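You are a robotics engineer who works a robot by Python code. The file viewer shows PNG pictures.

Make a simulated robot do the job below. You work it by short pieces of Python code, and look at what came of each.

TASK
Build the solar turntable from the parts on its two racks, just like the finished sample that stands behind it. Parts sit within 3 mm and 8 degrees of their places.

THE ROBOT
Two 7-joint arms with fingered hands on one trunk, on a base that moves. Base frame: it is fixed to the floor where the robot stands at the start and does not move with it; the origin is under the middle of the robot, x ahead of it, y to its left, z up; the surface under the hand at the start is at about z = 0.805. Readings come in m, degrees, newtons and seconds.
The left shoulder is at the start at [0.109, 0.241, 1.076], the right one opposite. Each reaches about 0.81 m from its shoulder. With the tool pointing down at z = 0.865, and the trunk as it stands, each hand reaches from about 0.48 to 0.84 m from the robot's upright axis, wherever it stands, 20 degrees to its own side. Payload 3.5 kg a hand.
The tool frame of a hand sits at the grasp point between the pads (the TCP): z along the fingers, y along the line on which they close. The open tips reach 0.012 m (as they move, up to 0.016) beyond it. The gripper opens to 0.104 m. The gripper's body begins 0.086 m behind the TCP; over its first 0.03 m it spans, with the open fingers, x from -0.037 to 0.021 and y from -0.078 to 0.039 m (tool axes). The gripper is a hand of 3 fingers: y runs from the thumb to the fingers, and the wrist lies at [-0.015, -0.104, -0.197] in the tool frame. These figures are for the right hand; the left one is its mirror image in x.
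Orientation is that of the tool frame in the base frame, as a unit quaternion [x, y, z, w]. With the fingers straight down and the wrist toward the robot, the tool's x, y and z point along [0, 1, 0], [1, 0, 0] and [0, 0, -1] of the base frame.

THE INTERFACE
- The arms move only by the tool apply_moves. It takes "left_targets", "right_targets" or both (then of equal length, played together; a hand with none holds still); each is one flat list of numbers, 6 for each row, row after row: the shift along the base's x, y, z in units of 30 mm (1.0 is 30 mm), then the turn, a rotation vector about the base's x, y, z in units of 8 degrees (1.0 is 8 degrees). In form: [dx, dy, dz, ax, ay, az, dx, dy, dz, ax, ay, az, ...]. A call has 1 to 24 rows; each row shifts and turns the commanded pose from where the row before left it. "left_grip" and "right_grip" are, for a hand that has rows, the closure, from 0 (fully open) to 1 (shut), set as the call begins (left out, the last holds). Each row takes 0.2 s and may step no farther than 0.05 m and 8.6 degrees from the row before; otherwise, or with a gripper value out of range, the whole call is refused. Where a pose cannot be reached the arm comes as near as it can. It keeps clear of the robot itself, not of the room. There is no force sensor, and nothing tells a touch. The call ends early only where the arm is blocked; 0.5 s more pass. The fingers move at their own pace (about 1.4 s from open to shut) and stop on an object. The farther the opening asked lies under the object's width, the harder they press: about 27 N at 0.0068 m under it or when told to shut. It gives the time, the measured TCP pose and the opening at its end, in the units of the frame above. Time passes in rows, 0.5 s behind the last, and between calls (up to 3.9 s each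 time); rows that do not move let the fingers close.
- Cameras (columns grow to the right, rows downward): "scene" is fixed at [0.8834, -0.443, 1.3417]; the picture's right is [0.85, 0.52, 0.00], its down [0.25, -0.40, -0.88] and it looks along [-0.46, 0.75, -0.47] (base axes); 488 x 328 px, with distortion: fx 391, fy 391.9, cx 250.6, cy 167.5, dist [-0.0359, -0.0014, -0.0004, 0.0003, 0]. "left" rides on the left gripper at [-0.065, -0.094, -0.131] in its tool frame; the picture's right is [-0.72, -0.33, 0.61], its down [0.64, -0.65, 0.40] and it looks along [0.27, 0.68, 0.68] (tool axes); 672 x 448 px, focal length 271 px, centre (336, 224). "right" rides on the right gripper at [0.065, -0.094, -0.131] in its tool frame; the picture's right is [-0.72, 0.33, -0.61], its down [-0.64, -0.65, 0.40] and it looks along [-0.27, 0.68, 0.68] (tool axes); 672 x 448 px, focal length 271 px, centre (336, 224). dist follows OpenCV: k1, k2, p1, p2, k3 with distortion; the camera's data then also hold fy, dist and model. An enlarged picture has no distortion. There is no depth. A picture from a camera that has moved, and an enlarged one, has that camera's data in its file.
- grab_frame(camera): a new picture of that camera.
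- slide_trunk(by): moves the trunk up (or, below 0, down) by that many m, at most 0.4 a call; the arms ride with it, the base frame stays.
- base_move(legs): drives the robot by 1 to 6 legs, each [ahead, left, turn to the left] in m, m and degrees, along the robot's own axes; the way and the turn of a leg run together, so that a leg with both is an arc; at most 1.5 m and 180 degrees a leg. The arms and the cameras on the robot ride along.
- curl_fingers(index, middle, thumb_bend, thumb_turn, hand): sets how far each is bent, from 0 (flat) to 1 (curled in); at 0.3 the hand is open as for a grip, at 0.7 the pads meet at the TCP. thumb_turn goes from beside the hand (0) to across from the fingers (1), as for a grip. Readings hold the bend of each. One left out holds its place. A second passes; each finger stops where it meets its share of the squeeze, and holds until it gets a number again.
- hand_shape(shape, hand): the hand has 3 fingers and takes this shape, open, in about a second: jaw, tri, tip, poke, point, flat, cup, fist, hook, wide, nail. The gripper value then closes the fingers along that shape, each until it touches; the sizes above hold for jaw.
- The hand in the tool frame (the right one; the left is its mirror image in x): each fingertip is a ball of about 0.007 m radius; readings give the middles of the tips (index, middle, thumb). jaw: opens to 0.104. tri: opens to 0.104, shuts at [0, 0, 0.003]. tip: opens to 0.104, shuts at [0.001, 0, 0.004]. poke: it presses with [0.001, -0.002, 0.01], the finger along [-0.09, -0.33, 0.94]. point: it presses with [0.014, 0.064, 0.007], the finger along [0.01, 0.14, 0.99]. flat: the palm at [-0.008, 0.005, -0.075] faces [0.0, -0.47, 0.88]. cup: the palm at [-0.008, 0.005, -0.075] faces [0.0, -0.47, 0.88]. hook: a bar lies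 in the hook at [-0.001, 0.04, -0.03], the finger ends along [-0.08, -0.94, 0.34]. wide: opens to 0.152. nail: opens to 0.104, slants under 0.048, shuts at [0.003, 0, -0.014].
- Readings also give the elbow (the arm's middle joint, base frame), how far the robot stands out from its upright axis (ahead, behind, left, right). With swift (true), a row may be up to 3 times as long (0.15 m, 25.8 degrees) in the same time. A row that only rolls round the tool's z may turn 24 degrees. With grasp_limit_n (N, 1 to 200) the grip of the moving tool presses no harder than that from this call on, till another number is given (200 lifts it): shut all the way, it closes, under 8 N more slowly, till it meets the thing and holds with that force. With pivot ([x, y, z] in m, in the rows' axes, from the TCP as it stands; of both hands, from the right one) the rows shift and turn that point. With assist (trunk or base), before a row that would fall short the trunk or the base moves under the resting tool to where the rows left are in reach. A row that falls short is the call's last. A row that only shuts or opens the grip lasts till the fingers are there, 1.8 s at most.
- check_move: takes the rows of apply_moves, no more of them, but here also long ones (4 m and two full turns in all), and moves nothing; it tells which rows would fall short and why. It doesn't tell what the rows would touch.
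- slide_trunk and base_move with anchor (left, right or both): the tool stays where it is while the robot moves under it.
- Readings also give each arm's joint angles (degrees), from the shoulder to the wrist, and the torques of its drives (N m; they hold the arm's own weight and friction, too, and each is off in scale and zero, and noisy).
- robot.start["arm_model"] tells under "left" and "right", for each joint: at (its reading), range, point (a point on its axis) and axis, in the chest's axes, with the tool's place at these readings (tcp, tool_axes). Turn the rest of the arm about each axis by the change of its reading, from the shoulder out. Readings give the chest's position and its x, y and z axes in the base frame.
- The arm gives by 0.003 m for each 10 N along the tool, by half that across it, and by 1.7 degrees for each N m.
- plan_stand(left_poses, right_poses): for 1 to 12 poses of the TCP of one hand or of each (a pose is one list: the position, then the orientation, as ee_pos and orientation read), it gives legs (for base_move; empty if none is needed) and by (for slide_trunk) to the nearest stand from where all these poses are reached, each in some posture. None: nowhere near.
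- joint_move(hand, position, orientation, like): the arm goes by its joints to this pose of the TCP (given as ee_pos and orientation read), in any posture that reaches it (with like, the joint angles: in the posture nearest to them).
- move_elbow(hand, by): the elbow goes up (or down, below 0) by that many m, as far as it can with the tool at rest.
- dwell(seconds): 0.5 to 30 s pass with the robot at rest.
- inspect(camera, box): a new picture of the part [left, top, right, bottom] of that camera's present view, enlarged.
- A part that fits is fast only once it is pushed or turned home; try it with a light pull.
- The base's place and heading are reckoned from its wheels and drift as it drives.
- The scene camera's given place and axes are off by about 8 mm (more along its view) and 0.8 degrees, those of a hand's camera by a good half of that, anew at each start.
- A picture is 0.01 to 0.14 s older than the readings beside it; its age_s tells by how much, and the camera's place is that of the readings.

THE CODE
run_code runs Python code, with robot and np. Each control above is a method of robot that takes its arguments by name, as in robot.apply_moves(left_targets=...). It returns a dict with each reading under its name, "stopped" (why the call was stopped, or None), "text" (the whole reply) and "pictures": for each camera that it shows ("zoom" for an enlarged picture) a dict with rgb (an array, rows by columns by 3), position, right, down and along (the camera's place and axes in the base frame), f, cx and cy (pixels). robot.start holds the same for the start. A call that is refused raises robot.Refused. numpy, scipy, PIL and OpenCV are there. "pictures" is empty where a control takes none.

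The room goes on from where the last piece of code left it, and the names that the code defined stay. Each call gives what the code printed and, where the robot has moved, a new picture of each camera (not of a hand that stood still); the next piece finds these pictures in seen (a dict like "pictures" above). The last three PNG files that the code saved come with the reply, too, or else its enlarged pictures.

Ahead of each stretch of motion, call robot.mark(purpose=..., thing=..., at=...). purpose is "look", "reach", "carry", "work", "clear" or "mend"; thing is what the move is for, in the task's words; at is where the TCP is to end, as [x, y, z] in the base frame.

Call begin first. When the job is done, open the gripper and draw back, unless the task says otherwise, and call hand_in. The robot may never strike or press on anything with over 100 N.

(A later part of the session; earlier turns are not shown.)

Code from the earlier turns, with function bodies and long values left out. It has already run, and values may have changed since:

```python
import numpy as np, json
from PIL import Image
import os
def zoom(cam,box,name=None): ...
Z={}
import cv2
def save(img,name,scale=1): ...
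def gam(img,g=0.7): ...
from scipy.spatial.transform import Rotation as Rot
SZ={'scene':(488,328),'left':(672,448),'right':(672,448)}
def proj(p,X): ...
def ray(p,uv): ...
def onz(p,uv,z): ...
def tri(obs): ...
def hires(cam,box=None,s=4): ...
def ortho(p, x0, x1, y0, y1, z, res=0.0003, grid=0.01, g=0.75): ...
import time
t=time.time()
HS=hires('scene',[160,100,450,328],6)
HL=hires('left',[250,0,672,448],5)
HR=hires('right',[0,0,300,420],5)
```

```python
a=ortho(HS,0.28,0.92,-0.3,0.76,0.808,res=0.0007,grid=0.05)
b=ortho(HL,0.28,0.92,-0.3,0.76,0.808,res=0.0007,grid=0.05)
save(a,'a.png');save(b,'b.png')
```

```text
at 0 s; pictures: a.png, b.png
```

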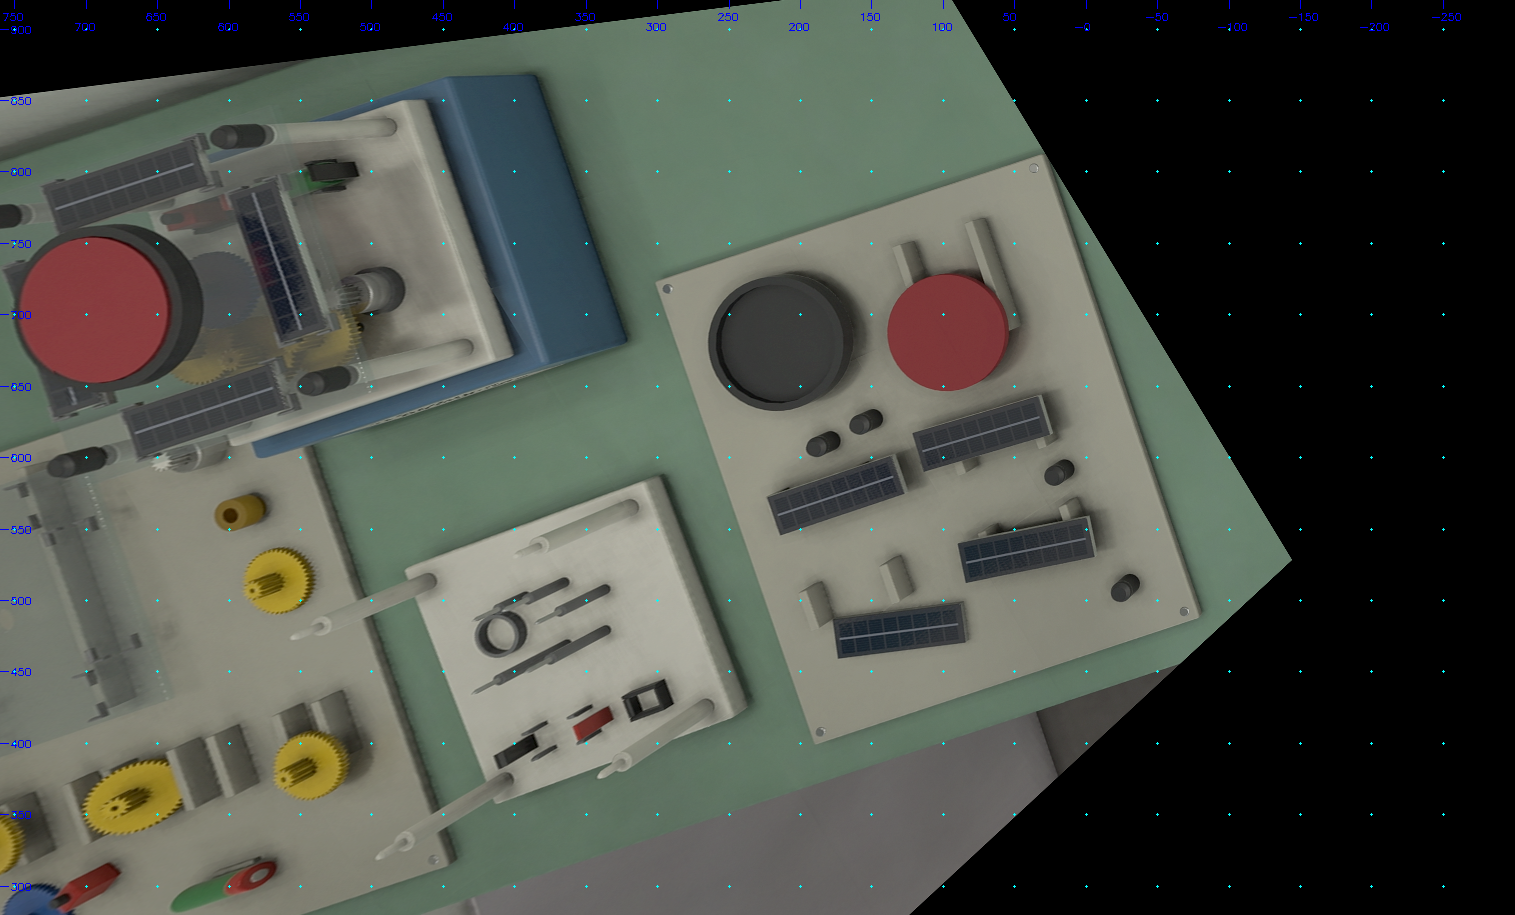

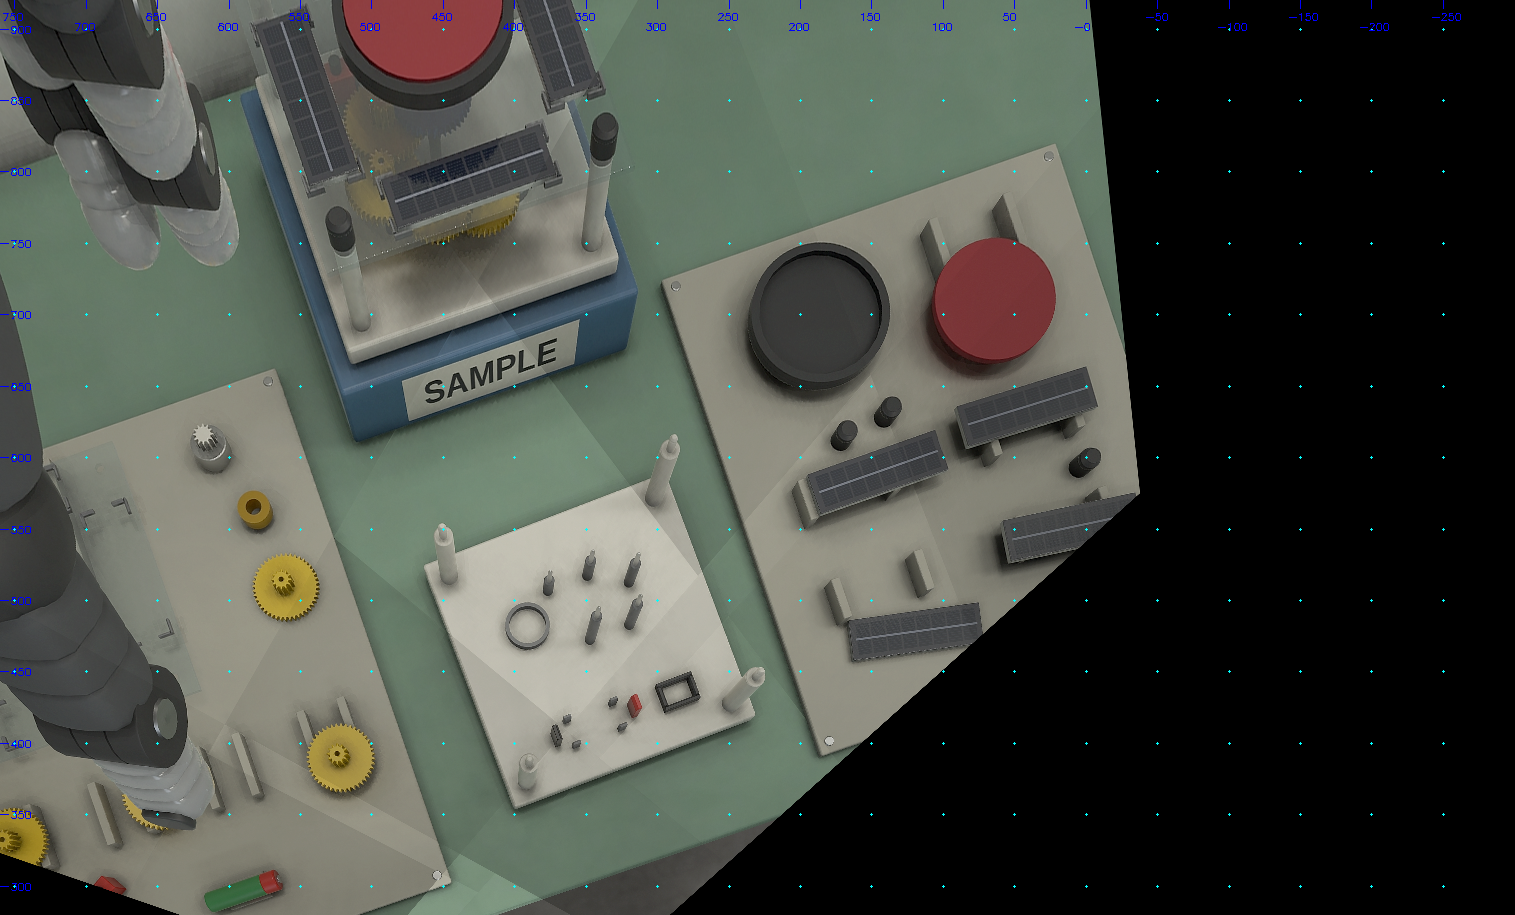

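```python
H1=hires('scene',[150,0,300,130],6)
save(gam(H1['rgb']),'a.png',1.5)
def crop(p,box,k=1):
    l,t,r,b=[int(v) for v in box]
    q=dict(p); im=p['rgb'][t:b,l:r]
    q['rgb']=cv2.resize(im,None,fx=k,fy=k,interpolation=cv2.INTER_CUBIC)
    q['f']=p['f']*k;q['cx']=(p['cx']-l)*k;q['cy']=(p['cy']-t)*k
    return q
def gridded(p,box,k=2,step=50,g=0.7):
    l,t,r,b=[int(v) for v in box]
    im=gam(cv2.resize(p['rgb'][t:b,l:r],None,fx=k,fy=k,interpolation=cv2.INTER_CUBIC),g).copy()
    for x in range(int(np.ceil(l/step))*step,r,step):
        cv2.line(im,(int((x-l)*k),0),(int((x-l)*k),8),(0,0,255),1);cv2.putText(im,str(x),(int((x-l)*k)-12,20),0,0.4,(0,0,255),1)
    for y in range(int(np.ceil(t/step))*step,b,step):
        cv2.line(im,(0,int((y-t)*k)),(8,int((y-t)*k)),(0,0,255),1);cv2.putText(im,str(y),(10,int((y-t)*k)+4),0,0.4,(0,0,255),1)
    return im
save(gridded(HS,[560,90,900,400],4),'b.png')
save(gridded(HS,[840,110,1280,400],3.5),'c.png')
```

```text
at 0 s; pictures: a.png, b.png, c.png
```

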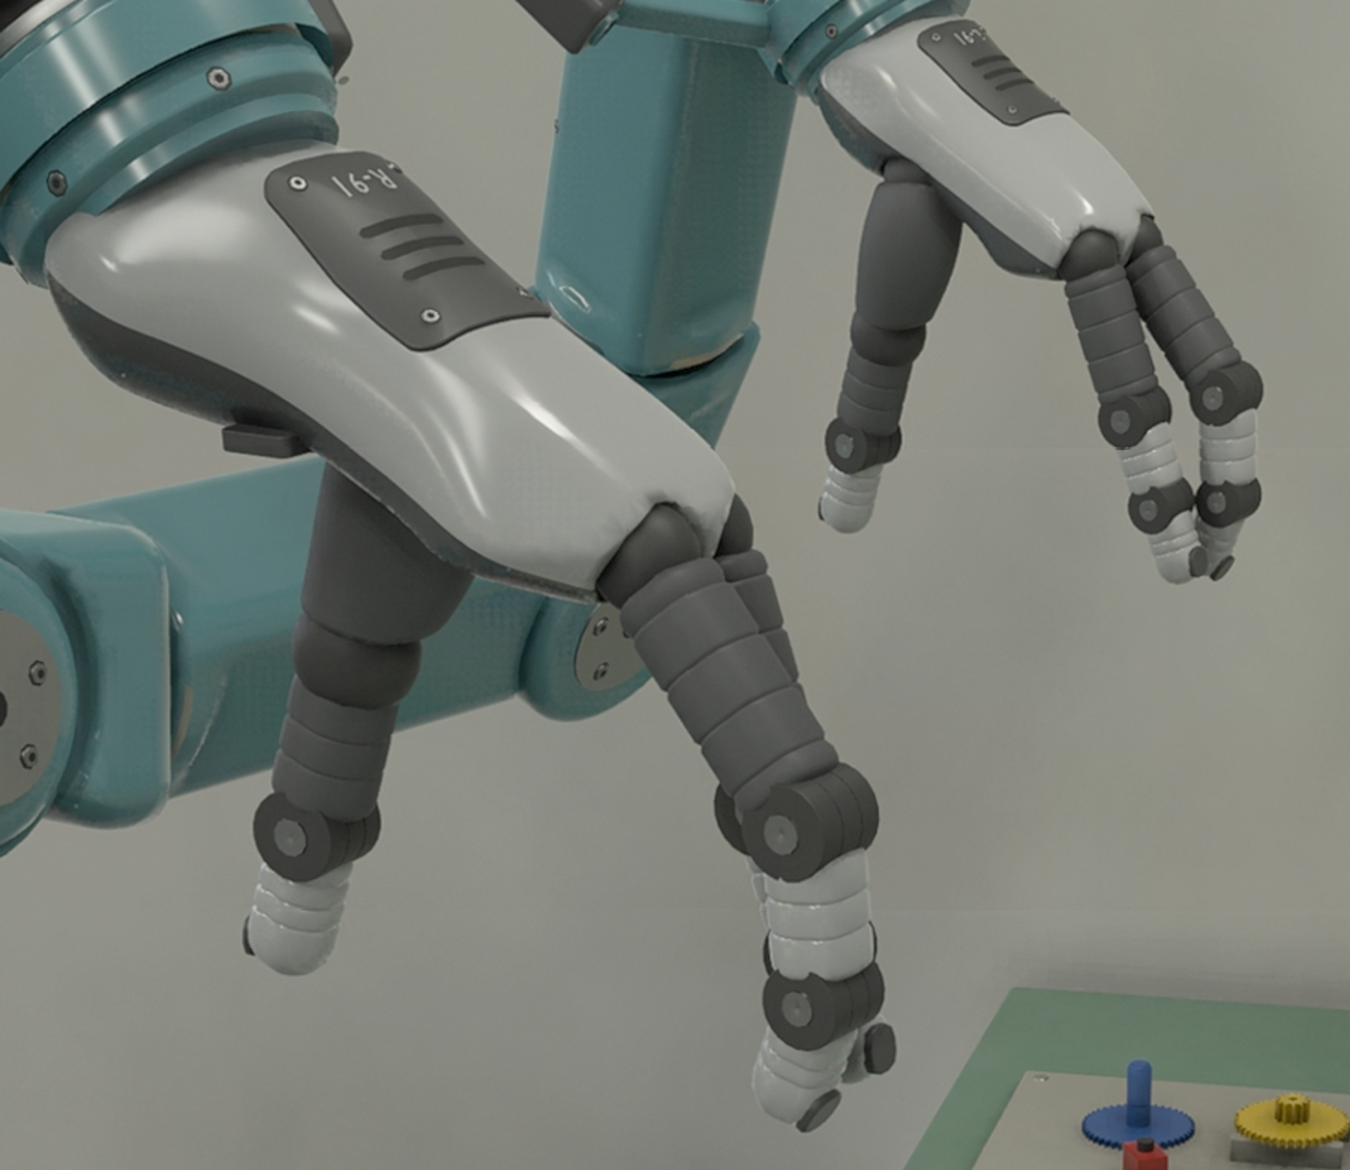

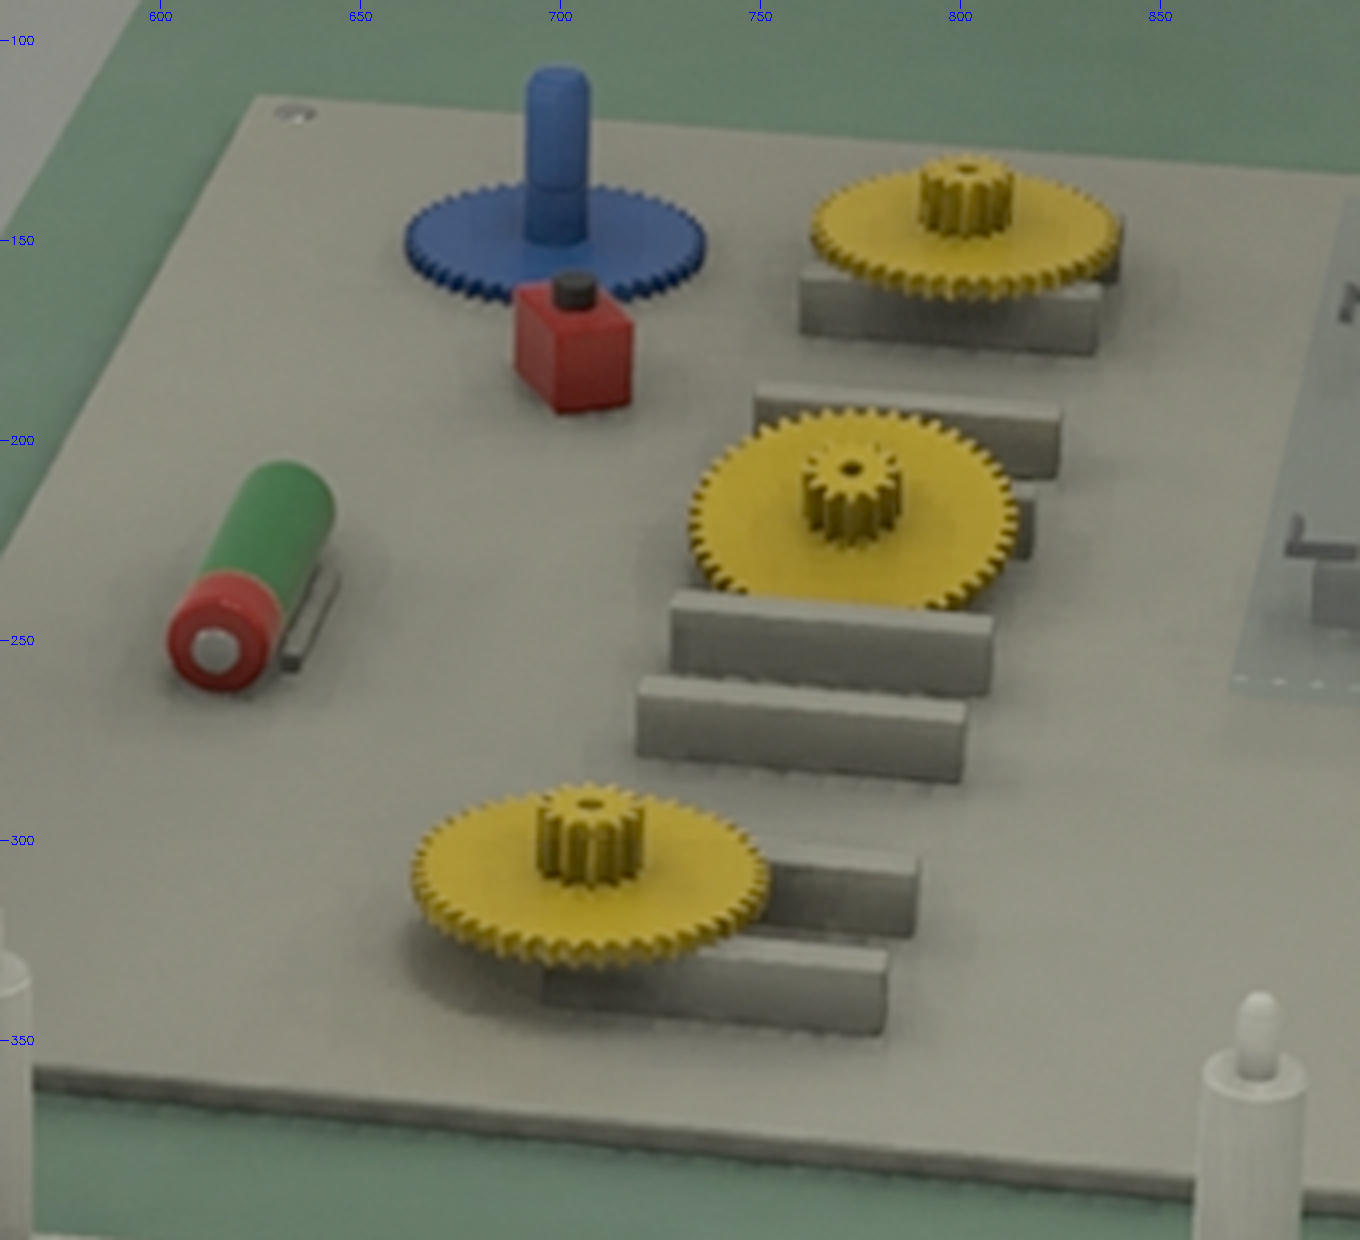

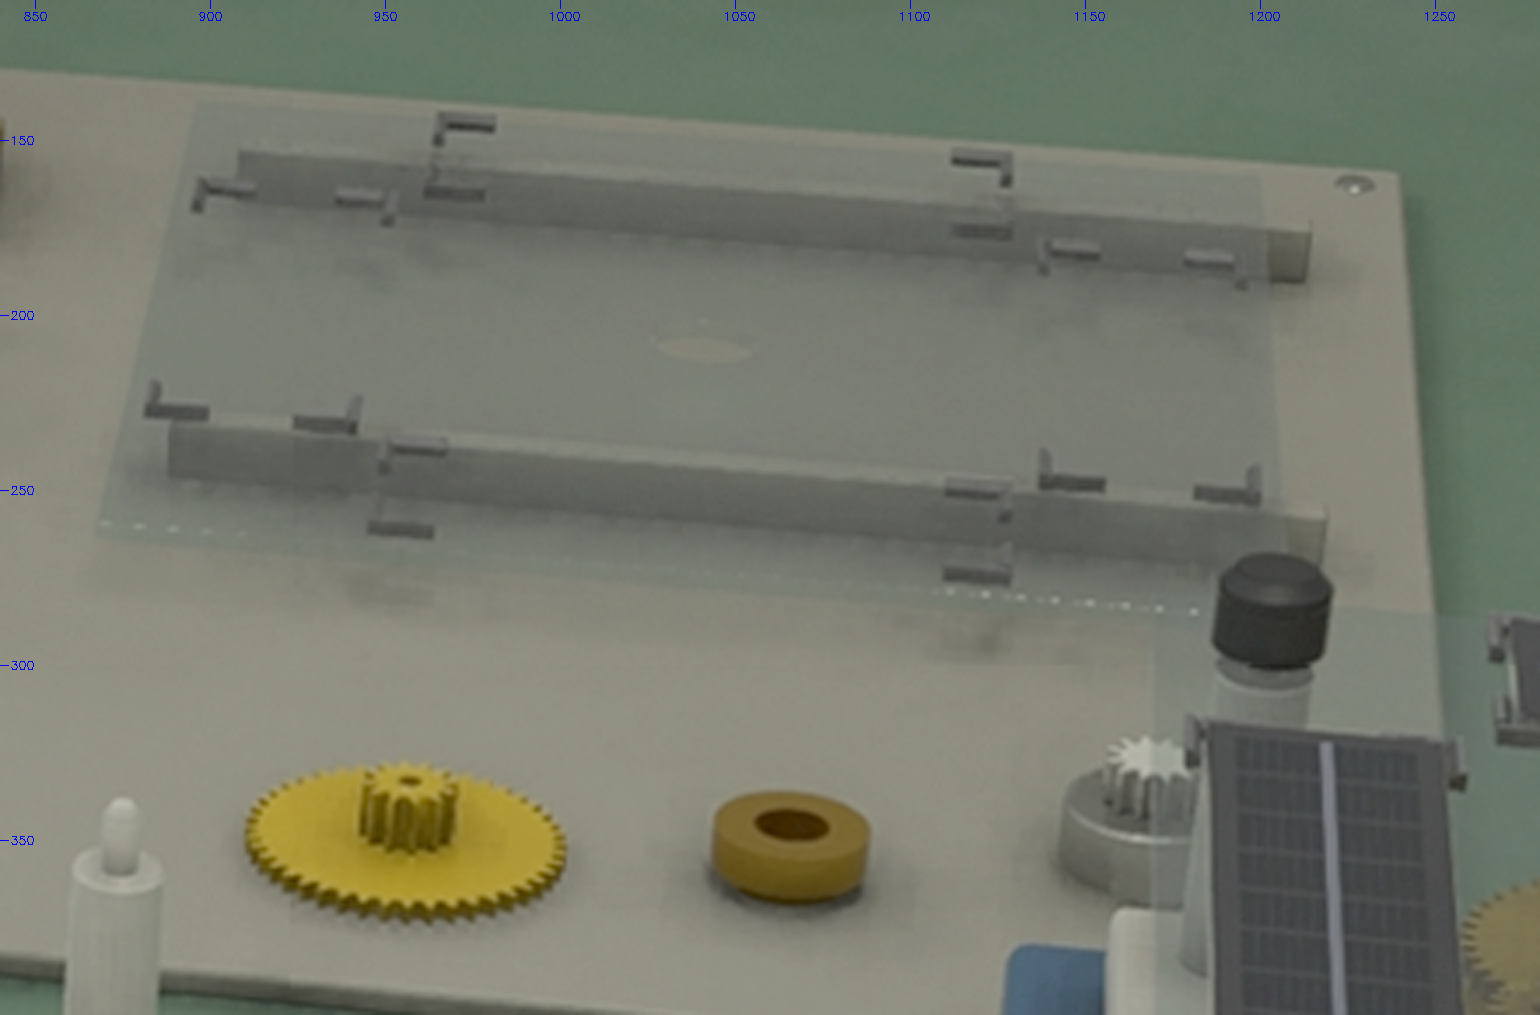

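```python
from scipy.optimize import least_squares
AM=robot.start['arm_model']
def fk(hand,q,full=False):
    m=AM[hand]; R=np.eye(3); t=np.zeros(3); pts=[];axs=[]
    for i in range(7):
        a=np.array(m['axis'][i]);a=a/np.linalg.norm(a);p=np.array(m['point'][i])
        pts.append(R@p+t);axs.append(R@a)
        Ri=Rot.from_rotvec(a*np.radians(q[i]-m['at'][i])).as_matrix()
        t=R@(p-Ri@p)+t; R=R@Ri
    P=R@np.array(m['tcp'])+t; A=R@np.array(m['tool_axes']).T
    return (P,A,np.array(pts),np.array(axs)) if full else (P,A)
def Rdown(yaw,tilt=0,roll=0):
    # yaw: heading of tool y (thumb->fingers); tilt>0 leans fingers forward (wrist lower, toward robot); roll about heading axis
    R0=np.array([[0,1,0],[1,0,0],[0,0,-1.]]).T
    return Rot.from_euler('z',yaw,degrees=True).as_matrix()@Rot.from_euler('x',roll,degrees=True).as_matrix()@Rot.from_euler('y',-tilt,degrees=True).as_matrix()@R0
def ik(hand,P,A,q0,margin=3,iters=150):
    rg=np.array(AM[hand]['range']); lo=rg[:,0]+margin;hi=rg[:,1]-margin
    q=np.clip(np.array(q0,float),lo,hi)
    for it in range(iters):
        p,a,pts,axs=fk(hand,q,True)
        e=np.r_[P-p,0.2*Rot.from_matrix(A@a.T).as_rotvec()]
        if np.linalg.norm(e)<2e-4: break
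        J=np.vstack([np.cross(axs,p-pts).T,0.2*axs.T])
        free=np.ones(7,bool)
        for _ in range(3):
            Jf=J*free
            dq=Jf.T@np.linalg.solve(Jf@Jf.T+1e-4*np.eye(6),e)
            bad=((q<=lo)&(dq<0))|((q>=hi)&(dq>0))
            if not (bad&free).any():break
            free&=~bad
        dq=np.degrees(dq); dq*=min(1,15/(np.abs(dq).max()+1e-9))
        q=np.clip(q+dq,lo,hi)
    return q,np.linalg.norm(e),pts
CH=np.array([0.0902+0.0036,0.0,1.0799]);CA=np.array(robot.start['chest axes']).T
print(CA@np.array(AM['left']['tcp'])+robot.start['chest position'], CA.T@np.array(AM['left']['tcp'])+robot.start['chest position'])
k=2110/1873
obs={'RS1':[(HS,(345,652)),(HL,(1779*k,744*k))],'RS2':[(HS,(1184,757)),(HL,(799*k,559*k)),(HR,(686,717))],'RS3':[(HS,(1192,1331)),(HL,(1143*k,72*k)),(HR,(1402,1058))],
'RS4':[(HS,(83,1139)),(HR,(1180,1967))],'LS1':[(HS,(513,343)),(HL,(1144*k,1598*k))],'LS3':[(HS,(1227,162)),(HL,(49*k,1549*k))],
'P1':[(HS,(555,318)),(HL,(1133*k,1236*k))],'P2':[(HS,(874,344)),(HL,(712*k,1015*k))],'P3':[(HS,(849,508)),(HL,(942*k,669*k)),(HR,(94,817))],'P4':[(HS,(487,475)),(HL,(1444*k,774*k))]}
for n,o in obs.items():
    X,r=tri(o);print(n,X.round(4),r.round(4))
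```

```text
[0.35264829 0.4738     1.10237981] [0.30928991 0.4738     1.22613289]
RS1 [0.4049 0.1829 0.8091] [0.0042 0.0042]
RS2 [0.7163 0.2897 0.81  ] [0.0024 0.0023 0.0037]
RS3 [0.801  0.0341 0.8117] [0.002  0.0039 0.0046]
RS4 [ 0.489  -0.0681  0.8059] [0.0018 0.0018]
LS1 [0.3123 0.4576 0.8048] [0.005 0.005]
LS3 [0.5533 0.8855 0.8039] [0.0027 0.0027]
P1 [0.3756 0.3947 0.8612] [0.0044 0.0044]
P2 [0.5156 0.4468 0.8615] [0.0027 0.0027]
P3 [0.5662 0.3069 0.8631] [0.0035 0.0021 0.0031]
P4 [0.4286 0.2537 0.8628] [0.0038 0.0038]
at 0 s; pictures: none, as the robot has not moved
```

```python
TH=19.0
def uv2xy(u,v,th=TH):
    c,s_=np.cos(np.radians(th)),np.sin(np.radians(th)); return np.array([u*c-v*s_,u*s_+v*c])
tasks=[('left','motor',.771,.382,0,0),('left','gA',.665,.365,0,0),('left','gB',.539,.375,0,0),('left','gD',.558,.606,0,0),('left','blue',.504,.604,0,0),('left','sw',.507,.55,40,0),('left','bat',.476,.46,0,0),
('left','pBat',.505,.205,0,0),('left','pSw',.505,.14,0,0),('left','pG',.6,.15,0,0),('left','pG-45',.6,.15,-45,0),('left','pG-90',.6,.15,-90,0),
('left','cov',.70,.64,0,-20),('right','cov',.70,.455,0,20),('left','covP',.56,.27,0,-20),('right','covP',.56,.085,0,20),
('right','plat',.713,-.034,0,0),('right','mat',.685,-.146,0,0),('right','cap',.474,-.189,0,0),('right','pan',.493,-.037,-10,0),('right','pan2',.52,-.147,-8,0),
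('right','capP',.485,.253,0,0),('right','capP',.635,.253,0,0),('right','capP',.485,.1,0,0),('right','panP',.49,.178,0,0),('right','panP90',.56,.25,90,0),('right','panP90',.56,.11,90,0)]
seeds=[[40,40,0,80,0,-50,0],[20,70,50,100,60,-70,10],[60,20,-30,70,30,-60,40],[70,40,-60,80,80,-60,40],[30,30,40,90,-40,-60,-30]]
def best(hand,P,A):
    b=None
    for q0 in seeds:
        q,e,pts=ik(hand,P,A,q0,margin=6,iters=60)
        if b is None or e<b[1]: b=(q,e,pts)
        if e<5e-4: break
    return b
for u0,v0,hd in [(0.05,0.25,0),(0.06,0.32,0),(0.08,0.36,0),(0.08,0.30,5)]:
    out=[]
    for h,n,u,v,yaw,roll in tasks:
        p=np.r_[uv2xy(u-u0,v-v0,-hd),0.825]
        q,e,pts=best(h,CA.T@(p-CH),CA.T@Rdown(yaw-hd,0,-roll))
        if e>5e-4: out.append((h[0],n,round(e,3)))
    print(u0,v0,hd,out)
print(Rdown(0,0,20), Rdown(0,20,0))
```

```text
0.05 0.25 0 [('l', 'sw', np.float64(0.002)), ('l', 'bat', np.float64(0.035)), ('r', 'cov', np.float64(0.099)), ('r', 'pan', np.float64(0.021)), ('r', 'capP', np.float64(0.02))]
0.06 0.32 0 [('l', 'blue', np.float64(0.017)), ('l', 'sw', np.float64(0.003)), ('l', 'bat', np.float64(0.03)), ('l', 'pSw', np.float64(0.02)), ('l', 'pG', np.float64(0.003)), ('r', 'cov', np.float64(0.051)), ('r', 'pan', np.float64(0.011)), ('r', 'capP', np.float64(0.036)), ('r', 'panP', np.float64(0.021))]
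0.08 0.36 0 [('l', 'blue', np.float64(0.036)), ('l', 'sw', np.float64(0.006)), ('l', 'bat', np.float64(0.028)), ('l', 'pSw', np.float64(0.048)), ('l', 'pG', np.float64(0.054)), ('r', 'cov', np.float64(0.021)), ('r', 'pan', np.float64(0.007)), ('r', 'capP', np.float64(0.025)), ('r', 'capP', np.float64(0.047)), ('r', 'panP', np.float64(0.043))]
0.08 0.3 5 [('l', 'blue', np.float64(0.014)), ('l', 'sw', np.float64(0.004)), ('l', 'bat', np.float64(0.032)), ('l', 'pSw', np.float64(0.024)), ('l', 'pG', np.float64(0.026)), ('r', 'cov', np.float64(0.034)), ('r', 'covP', np.float64(0.003)), ('r', 'pan', np.float64(0.039)), ('r', 'capP', np.float64(0.015)), ('r', 'capP', np.float64(0.064)), ('r', 'panP', np.float64(0.044))]
[[ 0.          1.          0.        ]
 [ 0.93969262  0.          0.34202014]
 [ 0.34202014  0.         -0.93969262]] [[ 0.          0.93969262  0.34202014]
 [ 1.          0.          0.        ]
 [ 0.          0.34202014 -0.93969262]]
at 0 s; pictures: none, as the robot has not moved
```

```python
np.set_printoptions(precision=4,suppress=True,linewidth=160)
for dz in [0,0.06,0.12,0.18]:
  for (x,y,yaw) in [(0.42,0.2,0),(0.5,0.0,0),(0.5,-0.1,-20),(0.6,0.0,0),(0.55,0,-90),(0.72,0.2,0)]:
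    q,e,pts=best('left',CA.T@(np.array([x,y,0.825])-CH-[0,0,dz]),CA.T@Rdown(yaw))
    print(dz,x,y,yaw,q.round(0),round(e,3),(CA@pts[3]+CH+[0,0,dz]).round(2))
def quat(R): return Rot.from_matrix(R).as_quat()
def pose(p,yaw,tilt=0,roll=0): return list(map(float,p))+list(map(float,quat(Rdown(yaw,tilt,roll))))
L=[pose(np.r_[uv2xy(u,v),0.825],TH+yaw,0,-roll) for h,n,u,v,yaw,roll in tasks if h=='left' and n in('motor','blue','bat','pBat','pSw','pG','cov','covP')]
Rr=[pose(np.r_[uv2xy(u,v),0.825],TH+yaw,0,-roll) for h,n,u,v,yaw,roll in tasks if h=='right' and n!='cov']
print(robot.plan_stand(left_poses=L))
print(robot.plan_stand(right_poses=Rr))
print(robot.plan_stand(left_poses=L,right_poses=Rr[:8]))
```

```text
0 0.42 0.2 0 [ 73.  55. -66. 138.  47. -95.  74.] 0.038 [0.29 0.47 0.98]
0 0.5 0.0 0 [  82.   15.  -78.  114.   33. -104.   85.] 0.0 [0.39 0.29 0.96]
0 0.5 -0.1 -20 [  48.  -17.  -45.  100.   -5. -102.   27.] 0.0 [0.28 0.13 0.85]
0 0.6 0.0 0 [ 53. -14. -29.  91. -12. -99.  28.] 0.0 [0.31 0.15 0.86]
0 0.55 0 -90 [ 67.   9. -40.  82.  67. -90. -40.] 0.0 [0.37 0.27 0.91]
0 0.72 0.2 0 [ 65.   6. -14.  71.   9. -84.  11.] 0.0 [0.36 0.26 0.91]
0.06 0.42 0.2 0 [ 61.  56. -71. 138.  29. -87.  76.] 0.024 [0.26 0.48 1.01]
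0.06 0.5 0.0 0 [  32.  -11.  -38.  110.  -20. -101.   31.] 0.0 [0.22 0.17 0.86]
0.06 0.5 -0.1 -20 [ 39. -17. -44.  97. -11. -92.  24.] 0.0 [0.25 0.14 0.89]
0.06 0.6 0.0 0 [ 46. -13. -30.  88. -14. -90.  29.] 0.0 [0.29 0.16 0.9 ]
0.06 0.55 0 -90 [ 62.   9. -42.  79.  65. -84. -45.] 0.0 [0.35 0.27 0.95]
0.06 0.72 0.2 0 [ 61.   5. -14.  67.   7. -75.  11.] 0.0 [0.35 0.26 0.95]
0.12 0.42 0.2 0 [  3.  15. -14. 137.  -1. -87.  20.] 0.0 [0.08 0.31 0.9 ]
0.12 0.5 0.0 0 [ 26. -10. -37. 105. -23. -89.  32.] 0.0 [0.19 0.17 0.91]
0.12 0.5 -0.1 -20 [ 33. -15. -43.  91. -13. -81.  24.] 0.0 [0.22 0.14 0.93]
0.12 0.6 0.0 0 [ 41. -13. -29.  82. -16. -80.  31.] 0.0 [0.27 0.16 0.95]
0.12 0.55 0 -90 [ 59.   9. -44.  72.  64. -77. -52.] 0.0 [0.34 0.27 0.99]
0.12 0.72 0.2 0 [ 58.   4. -14.  60.   6. -65.  11.] 0.0 [0.34 0.26 0.99]
0.18 0.42 0.2 0 [ -2.  13. -13. 127.  -3. -73.  19.] 0.0 [0.06 0.3  0.96]
0.18 0.5 0.0 0 [ 21. -10. -35.  96. -25. -77.  34.] 0.0 [0.17 0.17 0.97]
0.18 0.5 -0.1 -20 [ 29. -15. -42.  82. -16. -70.  25.] 0.0 [0.21 0.14 0.98]
0.18 0.6 0.0 0 [ 39. -13. -28.  73. -19. -69.  33.] 0.0 [0.26 0.16 1.  ]
0.18 0.55 0 -90 [ 56.   7. -46.  62.  64. -70. -60.] 0.0 [0.33 0.25 1.04]
0.18 0.72 0.2 0 [ 57.   3. -14.  47.   5. -53.  10.] 0.0 [0.34 0.25 1.05]
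{'stopped': None, 'text': 'legs: [[0.15, 0.15, 0.0]]\nby: 0.2', 'legs': [[0.15, 0.15, 0.0]], 'by': 0.2, 'pictures': {}}
{'stopped': None, 'text': 'legs: [[0.075, 0.225, 0.0], [0.0, 0.0, 15.0]]\nby: 0.1', 'legs': [[0.075, 0.225, 0.0], [0.0, 0.0, 15.0]], 'by': 0.1, 'pictures': {}}
{'stopped': None, 'text': 'legs: [[0.075, 0.15, 0.0], [0.0, 0.0, 15.0]]\nby: 0.1', 'legs': [[0.075, 0.15, 0.0], [0.0, 0.0, 15.0]], 'by': 0.1, 'pictures': {}}
at 0 s; pictures: scene
```

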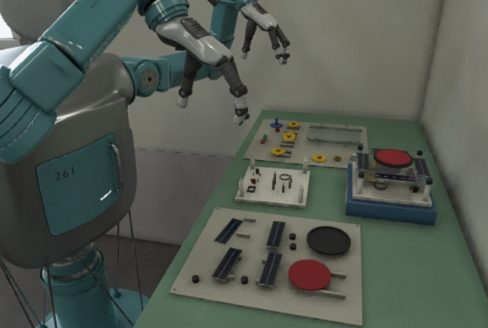

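```python
for dz in [0.08,0.13]:
 for u0,v0,hd in [(0.08,0.30,0),(0.10,0.36,0),(0.12,0.32,0),(0.10,0.28,10),(0.12,0.36,5)]:
    out=[]
    for h,n,u,v,yaw,roll in tasks:
        p=np.r_[uv2xy(u-u0,v-v0,-hd),0.825]
        q,e,pts=best(h,CA.T@(p-CH-[0,0,dz]),CA.T@Rdown(yaw-hd,0,-roll))
        if e>5e-4: out.append((h[0],n,float(round(e,3))))
    print(dz,u0,v0,hd,out)
print(robot.check_move(right_targets=[5,0,-5,0,0,0]))
```

```text
0.08 0.08 0.3 0 [('l', 'blue', 0.004), ('l', 'bat', 0.026), ('r', 'cov', 0.075), ('r', 'pan', 0.008), ('r', 'capP', 0.027), ('r', 'panP', 0.006)]
0.08 0.1 0.36 0 [('l', 'blue', 0.028), ('l', 'bat', 0.017), ('l', 'pSw', 0.061), ('l', 'pG', 0.056), ('r', 'cov', 0.022), ('r', 'capP', 0.015), ('r', 'capP', 0.039), ('r', 'panP', 0.035)]
0.08 0.12 0.32 0 [('l', 'blue', 0.035), ('l', 'sw', 0.02), ('l', 'bat', 0.045), ('l', 'pSw', 0.021), ('r', 'cov', 0.04), ('r', 'pan', 0.024), ('r', 'capP', 0.007), ('r', 'capP', 0.057), ('r', 'panP', 0.037)]
0.08 0.1 0.28 10 [('l', 'bat', 0.011), ('l', 'pSw', 0.038), ('l', 'pG', 0.039), ('r', 'cov', 0.026), ('r', 'covP', 0.004), ('r', 'pan', 0.042), ('r', 'capP', 0.007), ('r', 'capP', 0.069), ('r', 'panP', 0.042)]
0.08 0.12 0.36 5 [('l', 'blue', 0.028), ('l', 'bat', 0.012), ('l', 'pBat', 0.023), ('l', 'pSw', 0.093), ('l', 'pG', 0.086), ('l', 'pG-45', 0.014), ('l', 'pG-90', 0.02), ('l', 'covP', 0.013), ('r', 'covP', 0.015), ('r', 'pan', 0.01), ('r', 'capP', 0.041), ('r', 'capP', 0.062), ('r', 'panP', 0.064)]
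0.13 0.08 0.3 0 [('r', 'cov', 0.088)]
0.13 0.1 0.36 0 [('l', 'blue', 0.001), ('l', 'pSw', 0.063), ('l', 'pG', 0.051), ('l', 'pG-90', 0.001), ('r', 'cov', 0.029), ('r', 'capP', 0.011), ('r', 'panP', 0.007)]
0.13 0.12 0.32 0 [('l', 'blue', 0.008), ('l', 'bat', 0.017), ('l', 'pSw', 0.018), ('l', 'pG', 0.002), ('r', 'cov', 0.059), ('r', 'capP', 0.027), ('r', 'panP', 0.01)]
0.13 0.1 0.28 10 [('l', 'pSw', 0.035), ('l', 'pG', 0.042), ('l', 'pG-90', 0.002), ('r', 'cov', 0.029), ('r', 'pan', 0.014), ('r', 'capP', 0.038), ('r', 'panP', 0.014)]
0.13 0.12 0.36 5 [('l', 'pBat', 0.019), ('l', 'pSw', 0.097), ('l', 'pG', 0.09), ('l', 'pG-45', 0.026), ('l', 'pG-90', 0.025), ('l', 'covP', 0.022), ('r', 'capP', 0.014), ('r', 'capP', 0.033), ('r', 'panP', 0.034)]
{'stopped': None, 'text': 'every row is in reach\nright fingertips at the last pose, as now bent (base frame): [[0.728, 0.03, 0.977], [0.729, 0.013, 0.976], [0.611, 0.024, 0.978]]', 'every row is in reach': '', 'right fingertips at the last pose, as now bent (base frame)': [[0.728, 0.03, 0.977], [0.729, 0.013, 0.976], [0.611, 0.024, 0.978]], 'pictures': {}}
at 0 s; pictures: scene
```

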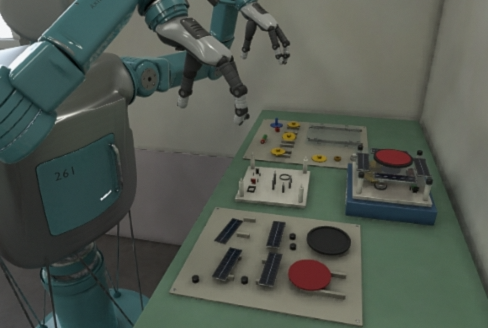

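```python
def xy2uv(p,th=TH):
    p=np.asarray(p);return np.r_[uv2xy(p[0],p[1],-th),p[2:]]
for n,px in {'tableFL':(615,58),'tableBL':(1558,124),'edge':(0,1080),'edge2':(330,540)}.items(): print(n,xy2uv(onz(HS,px,0.805)))
F=hires('scene',None,2)
save(gam(F['rgb'],0.6),'a.png',1.3)
FL=hires('left',None,2)
save(gam(FL['rgb'],0.6),'b.png',1)
FR=hires('right',None,2)
save(gam(FR['rgb'],0.6),'c.png',1)
```

```text
tableFL [0.4203 0.7616 0.805 ]
tableBL [1.0172 0.7685 0.805 ]
edge [ 0.4065 -0.2045  0.805 ]
edge2 [0.4134 0.1298 0.805 ]
at 0 s; pictures: a.png, b.png, c.png
```

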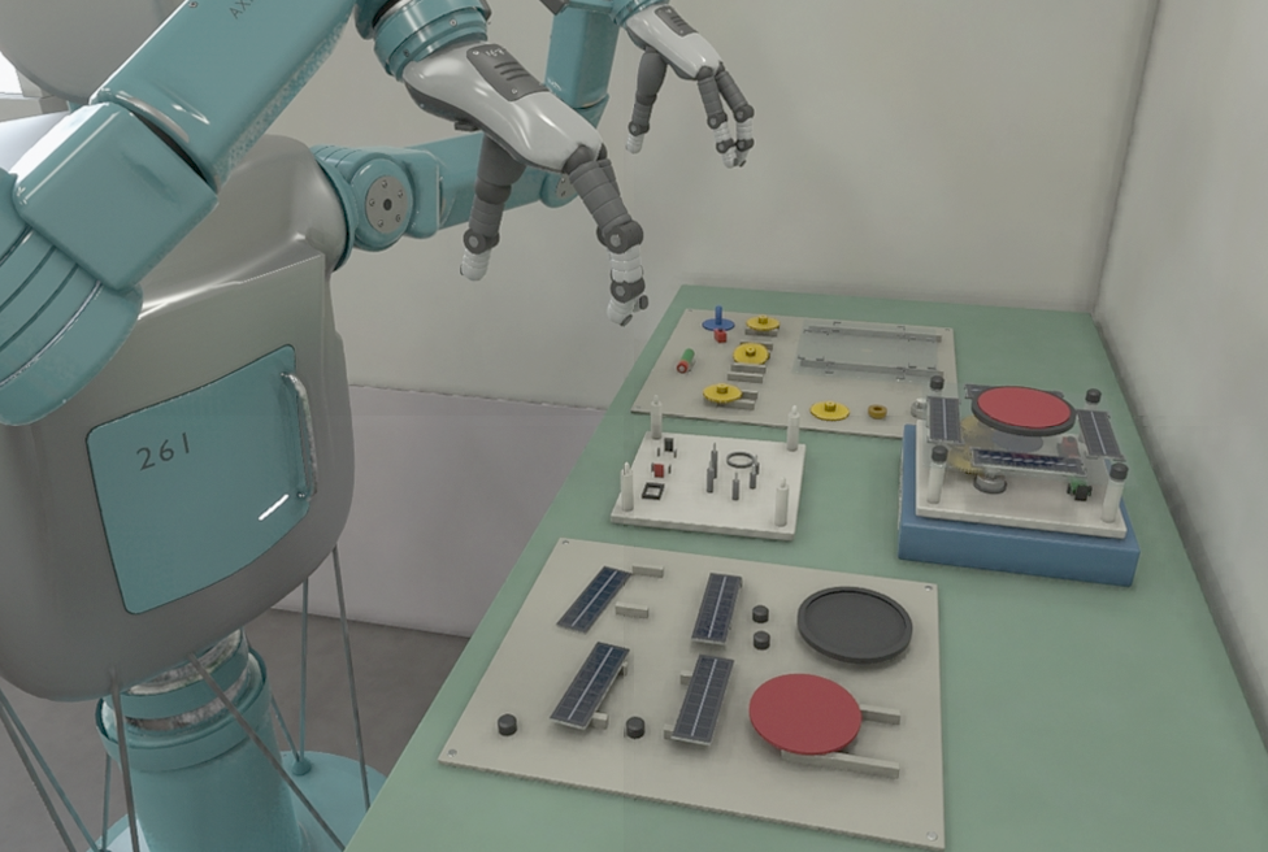

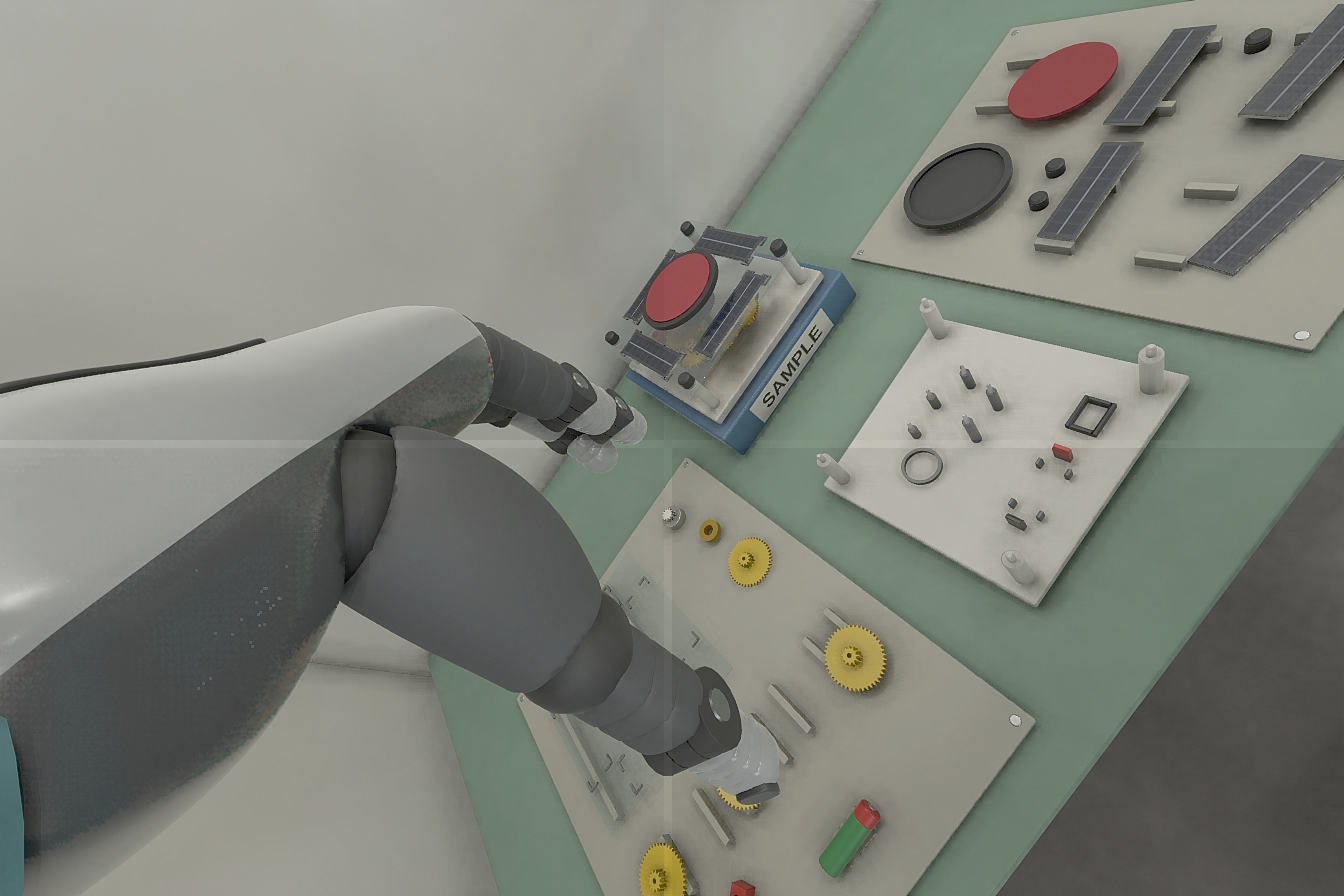

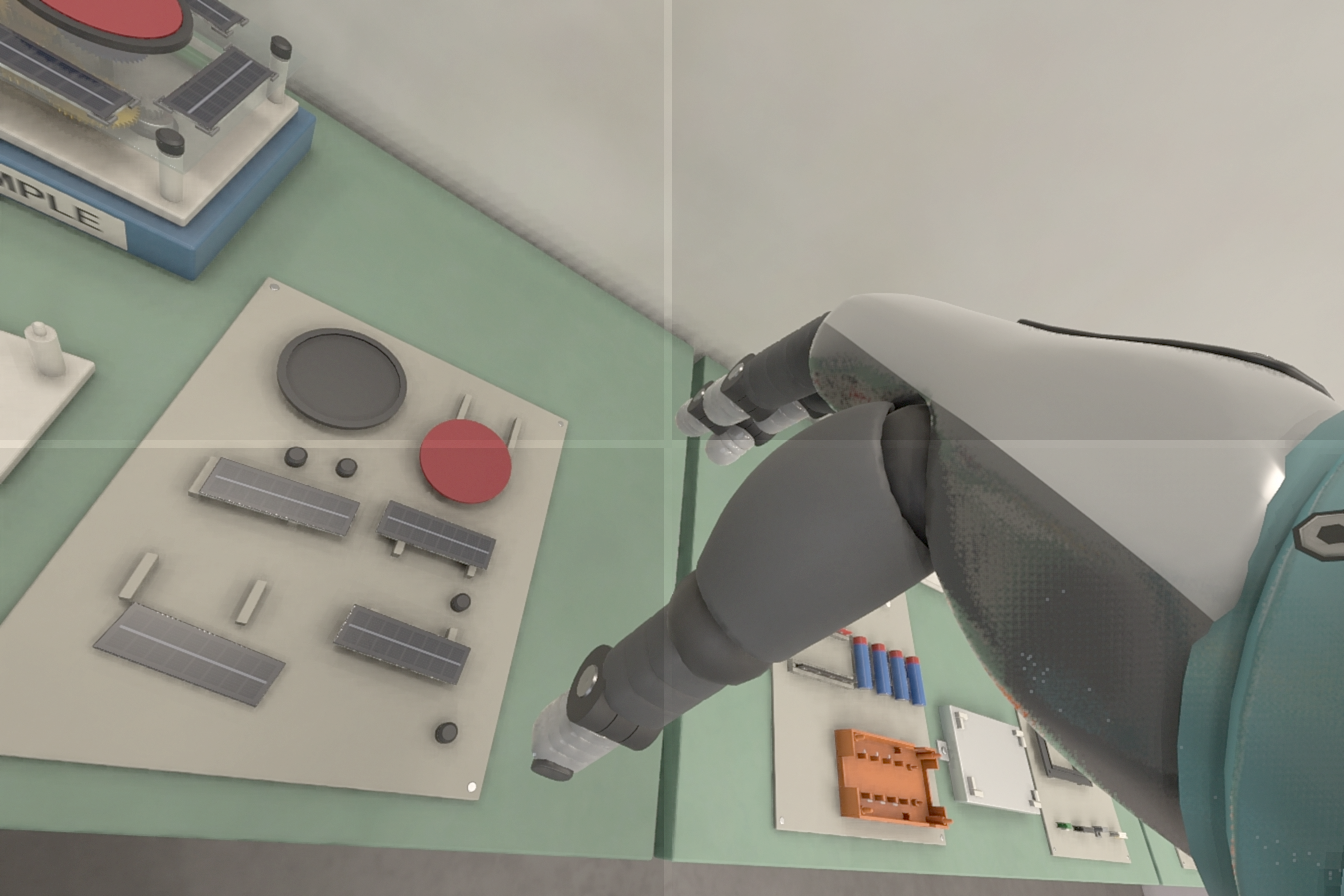

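```python
for px in [(280,607),(470,637)]: print(xy2uv(onz(F,np.array(px)/1.3,0.0)))
# corner line of walls
for px in [(1097,300),(1160,0)]:
    d=ray(F,np.array(px)/1.3); o=F['position']
    du=xy2uv(d);ou=xy2uv(o)
    for U in (1.02,1.05): print(px,ou+du*(U-ou[0])/du[0])
print(xy2uv(onz(FL,(432,680),0.805)),xy2uv(onz(FL,(490,880),0.805)),xy2uv(onz(FL,(428,650),0.805)))
```

```text
[-0.4486  0.8174  0.    ]
[-0.018   0.8104  0.    ]
(1097, 300) [1.02   0.7639 0.8278]
(1097, 300) [1.05  0.898 0.781]
(1160, 0) [1.02   0.7783 1.2207]
(1160, 0) [1.05   0.9137 1.2097]
[0.9687 0.7739 0.805 ] [0.6959 0.7768 0.805 ] [1.0182 0.7649 0.805 ]
at 0 s; pictures: none, as the robot has not moved
```

```python
ST=dict(robot.start); LOG=[]
def upd(r,show=True):
    global ST
    for k_,v in r.items():
        if k_ not in('pictures','text'): ST[k_]=v
    LOG.append({k_:v for k_,v in r.items() if k_!='pictures'})
    if r.get('stopped'): print('STOPPED:',r['stopped'])
    return r
def cur(h): return np.array(ST[h+'_ee_pos'],float),Rot.from_quat(ST[h+'_orientation']).as_matrix()
def ypr(R):
    R0=np.array([[0,1,0],[1,0,0],[0,0,-1.]]).T
    a=Rot.from_matrix(R@R0.T).as_euler('ZXY',degrees=True); return np.array([a[0],-a[2],a[1]])
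def stat(*hs):
    for h in hs or('left','right'):
        p,R=cur(h)
        print(h,'p',p,'yaw/tilt/roll',ypr(R).round(2),'w',ST[h+'_width'],ST[h+'_shape'],'elbow',ST[h+'_elbow'],'q',ST[h+'_joint angles'])
        print('   tips',ST[h+'_fingertips'],'bend',ST[h+'_bend'])
def samples(start,wps,v=0.04,w=7.5,acc=0.014,blend=0.025,vend=None,n=None):
    # start=(p,R); wps list of (p,R); smooth, speed-limited rows
    P=[np.array(start[0],float)]+[np.array(a[0],float) for a in wps]; Rs=[start[1]]+[a[1] for a in wps]
    seg=[max(np.linalg.norm(P[i+1]-P[i]),np.degrees(Rot.from_matrix(Rs[i+1]@Rs[i].T).magnitude())*v/w,1e-6) for i in range(len(wps))]
    S=np.r_[0,np.cumsum(seg)];Lt=S[-1]
    def at(s_):
        s_=min(max(s_,0),Lt);i=min(np.searchsorted(S,s_,side='right')-1,len(seg)-1);t_=(s_-S[i])/seg[i]
        return P[i]+t_*(P[i+1]-P[i]), Rot.from_rotvec(t_*Rot.from_matrix(Rs[i+1]@Rs[i].T).as_rotvec()).as_matrix()@Rs[i]
    def sm(s_):
        p,R=at(s_)
        for i in range(1,len(S)-1):
            b=min(blend,seg[i-1]/2,seg[i]/2)
            if abs(s_-S[i])<b:
                t_=(s_-S[i]+b)/(2*b);p=(1-t_)**2*at(S[i]-b)[0]+2*t_*(1-t_)*P[i]+t_**2*at(S[i]+b)[0]
        return p,R
    m=1
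    while True:
        st=np.array([min(v,acc*(i+1),(vend or acc)+acc*(m-1-i)*(1 if vend is None else 0.7)) for i in range(m)])
        if st.sum()>=Lt and (n is None or m>=n):break
        m+=1
    ss=np.cumsum(st)*Lt/st.sum()
    return [sm(s_) for s_ in ss]
def rows_of(start,sams):
    out=[];p0,R0=start
    for p,R in sams:
        out+=list((p-p0)/0.03)+list(np.degrees(Rot.from_matrix(R@R0.T).as_rotvec())/8);p0,R0=p,R
    return [float(x) for x in out]
def plan(left=None,right=None,**kw):
    d={h:w_ for h,w_ in(('left',left),('right',right)) if w_ is not None}
    n=max(len(samples(cur(h),w_,**kw)) for h,w_ in d.items())
    return {h+'_targets':rows_of(cur(h),samples(cur(h),w_,n=n,**kw)) for h,w_ in d.items()},n
def check(left=None,right=None,**kw):
    a,n=plan(left,right,**kw); r=robot.check_move(**a); print(n,'rows:',r['text']); return r
def go(left=None,right=None,extra={},**kw):
    a,n=plan(left,right,**kw); assert n<=24,n
    r=upd(robot.apply_moves(**a,**extra))
    for h,w_ in(('left',left),('right',right)):
        if w_ is not None:
            p,R=cur(h);print(h,n,'rows; err mm',((p-w_[-1][0])*1000).round(1),'deg',np.degrees(Rot.from_matrix(R@w_[-1][1].T).as_rotvec()).round(2),'w',ST[h+'_width'],'elbow',ST[h+'_elbow'])
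    return r
robot.mark(purpose='reach',thing='the motor on the left rack (raise the trunk for the work)',at=ST['left_ee_pos'])
r=upd(robot.slide_trunk(by=0.12,anchor='both'));print(r['text'])
Lr=[(np.array([0.56,0.22,1.0]),Rdown(0))];Rr=[(np.array([0.50,-0.30,0.92]),Rdown(40,10))]
check(Lr,Rr)
```

```text
time_s: 2.5
left_ee_pos: [0.3523, 0.4726, 1.1033]
left_orientation: [0.708, 0.706, 0.0, -0.001]
left_width: 0.1034
left_shape: jaw
left_bend: [0.3, 0.3, 0.3, 0.97]
left_fingertips: [[-0.0055, 0.0583, 0.0023], [0.0114, 0.059, 0.004], [0.0009, -0.0593, 0.0015]]
left_joint angles: [3.4, 63.2, 51.1, 124.0, 76.8, -106.3, 12.5]
left_joint torques: [4.32, 11.87, 3.56, 0.25, 0.02, 0.41, 0.11]
left_elbow: [0.0786, 0.5209, 1.0823]
right_ee_pos: [0.5209, 0.0249, 1.1292]
right_orientation: [0.707, 0.707, -0.001, 0.0]
right_width: 0.1035
right_shape: jaw
right_bend: [0.3, 0.3, 0.3, 0.97]
right_fingertips: [[0.0059, 0.0584, 0.0026], [-0.0111, 0.0589, 0.0038], [-0.0006, -0.0594, 0.0026]]
right_joint angles: [101.6, 6.7, -70.4, 91.0, 56.6, -103.4, 74.5]
right_joint torques: [14.03, 0.88, 4.14, -1.83, -0.66, 0.39, -0.08]
right_elbow: [0.3667, -0.2505, 1.2272]
trunk travel left (down, up): [-0.295, 0.459]
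robot x, y, heading: [-0.0036, -0.0001, 0.2]
stands out: [0.597, 0.24, 0.585, 0.311]
chest position: [0.0478, -0.0018, 1.2008]
chest axes: [[0.9913, 0.0, -0.1317], [0.0, 1.0, 0.0], [0.1317, 0.0, 0.9913]]
12 rows: every row is in reach
left fingertips at the last pose, as now bent (base frame): [[0.618, 0.215, 0.997], [0.619, 0.232, 0.996], [0.501, 0.221, 0.998]]
right fingertips at the last pose, as now bent (base frame): [[0.539, -0.259, 0.928], [0.551, -0.272, 0.927], [0.455, -0.338, 0.908]]
at 3 s; pictures: scene
```

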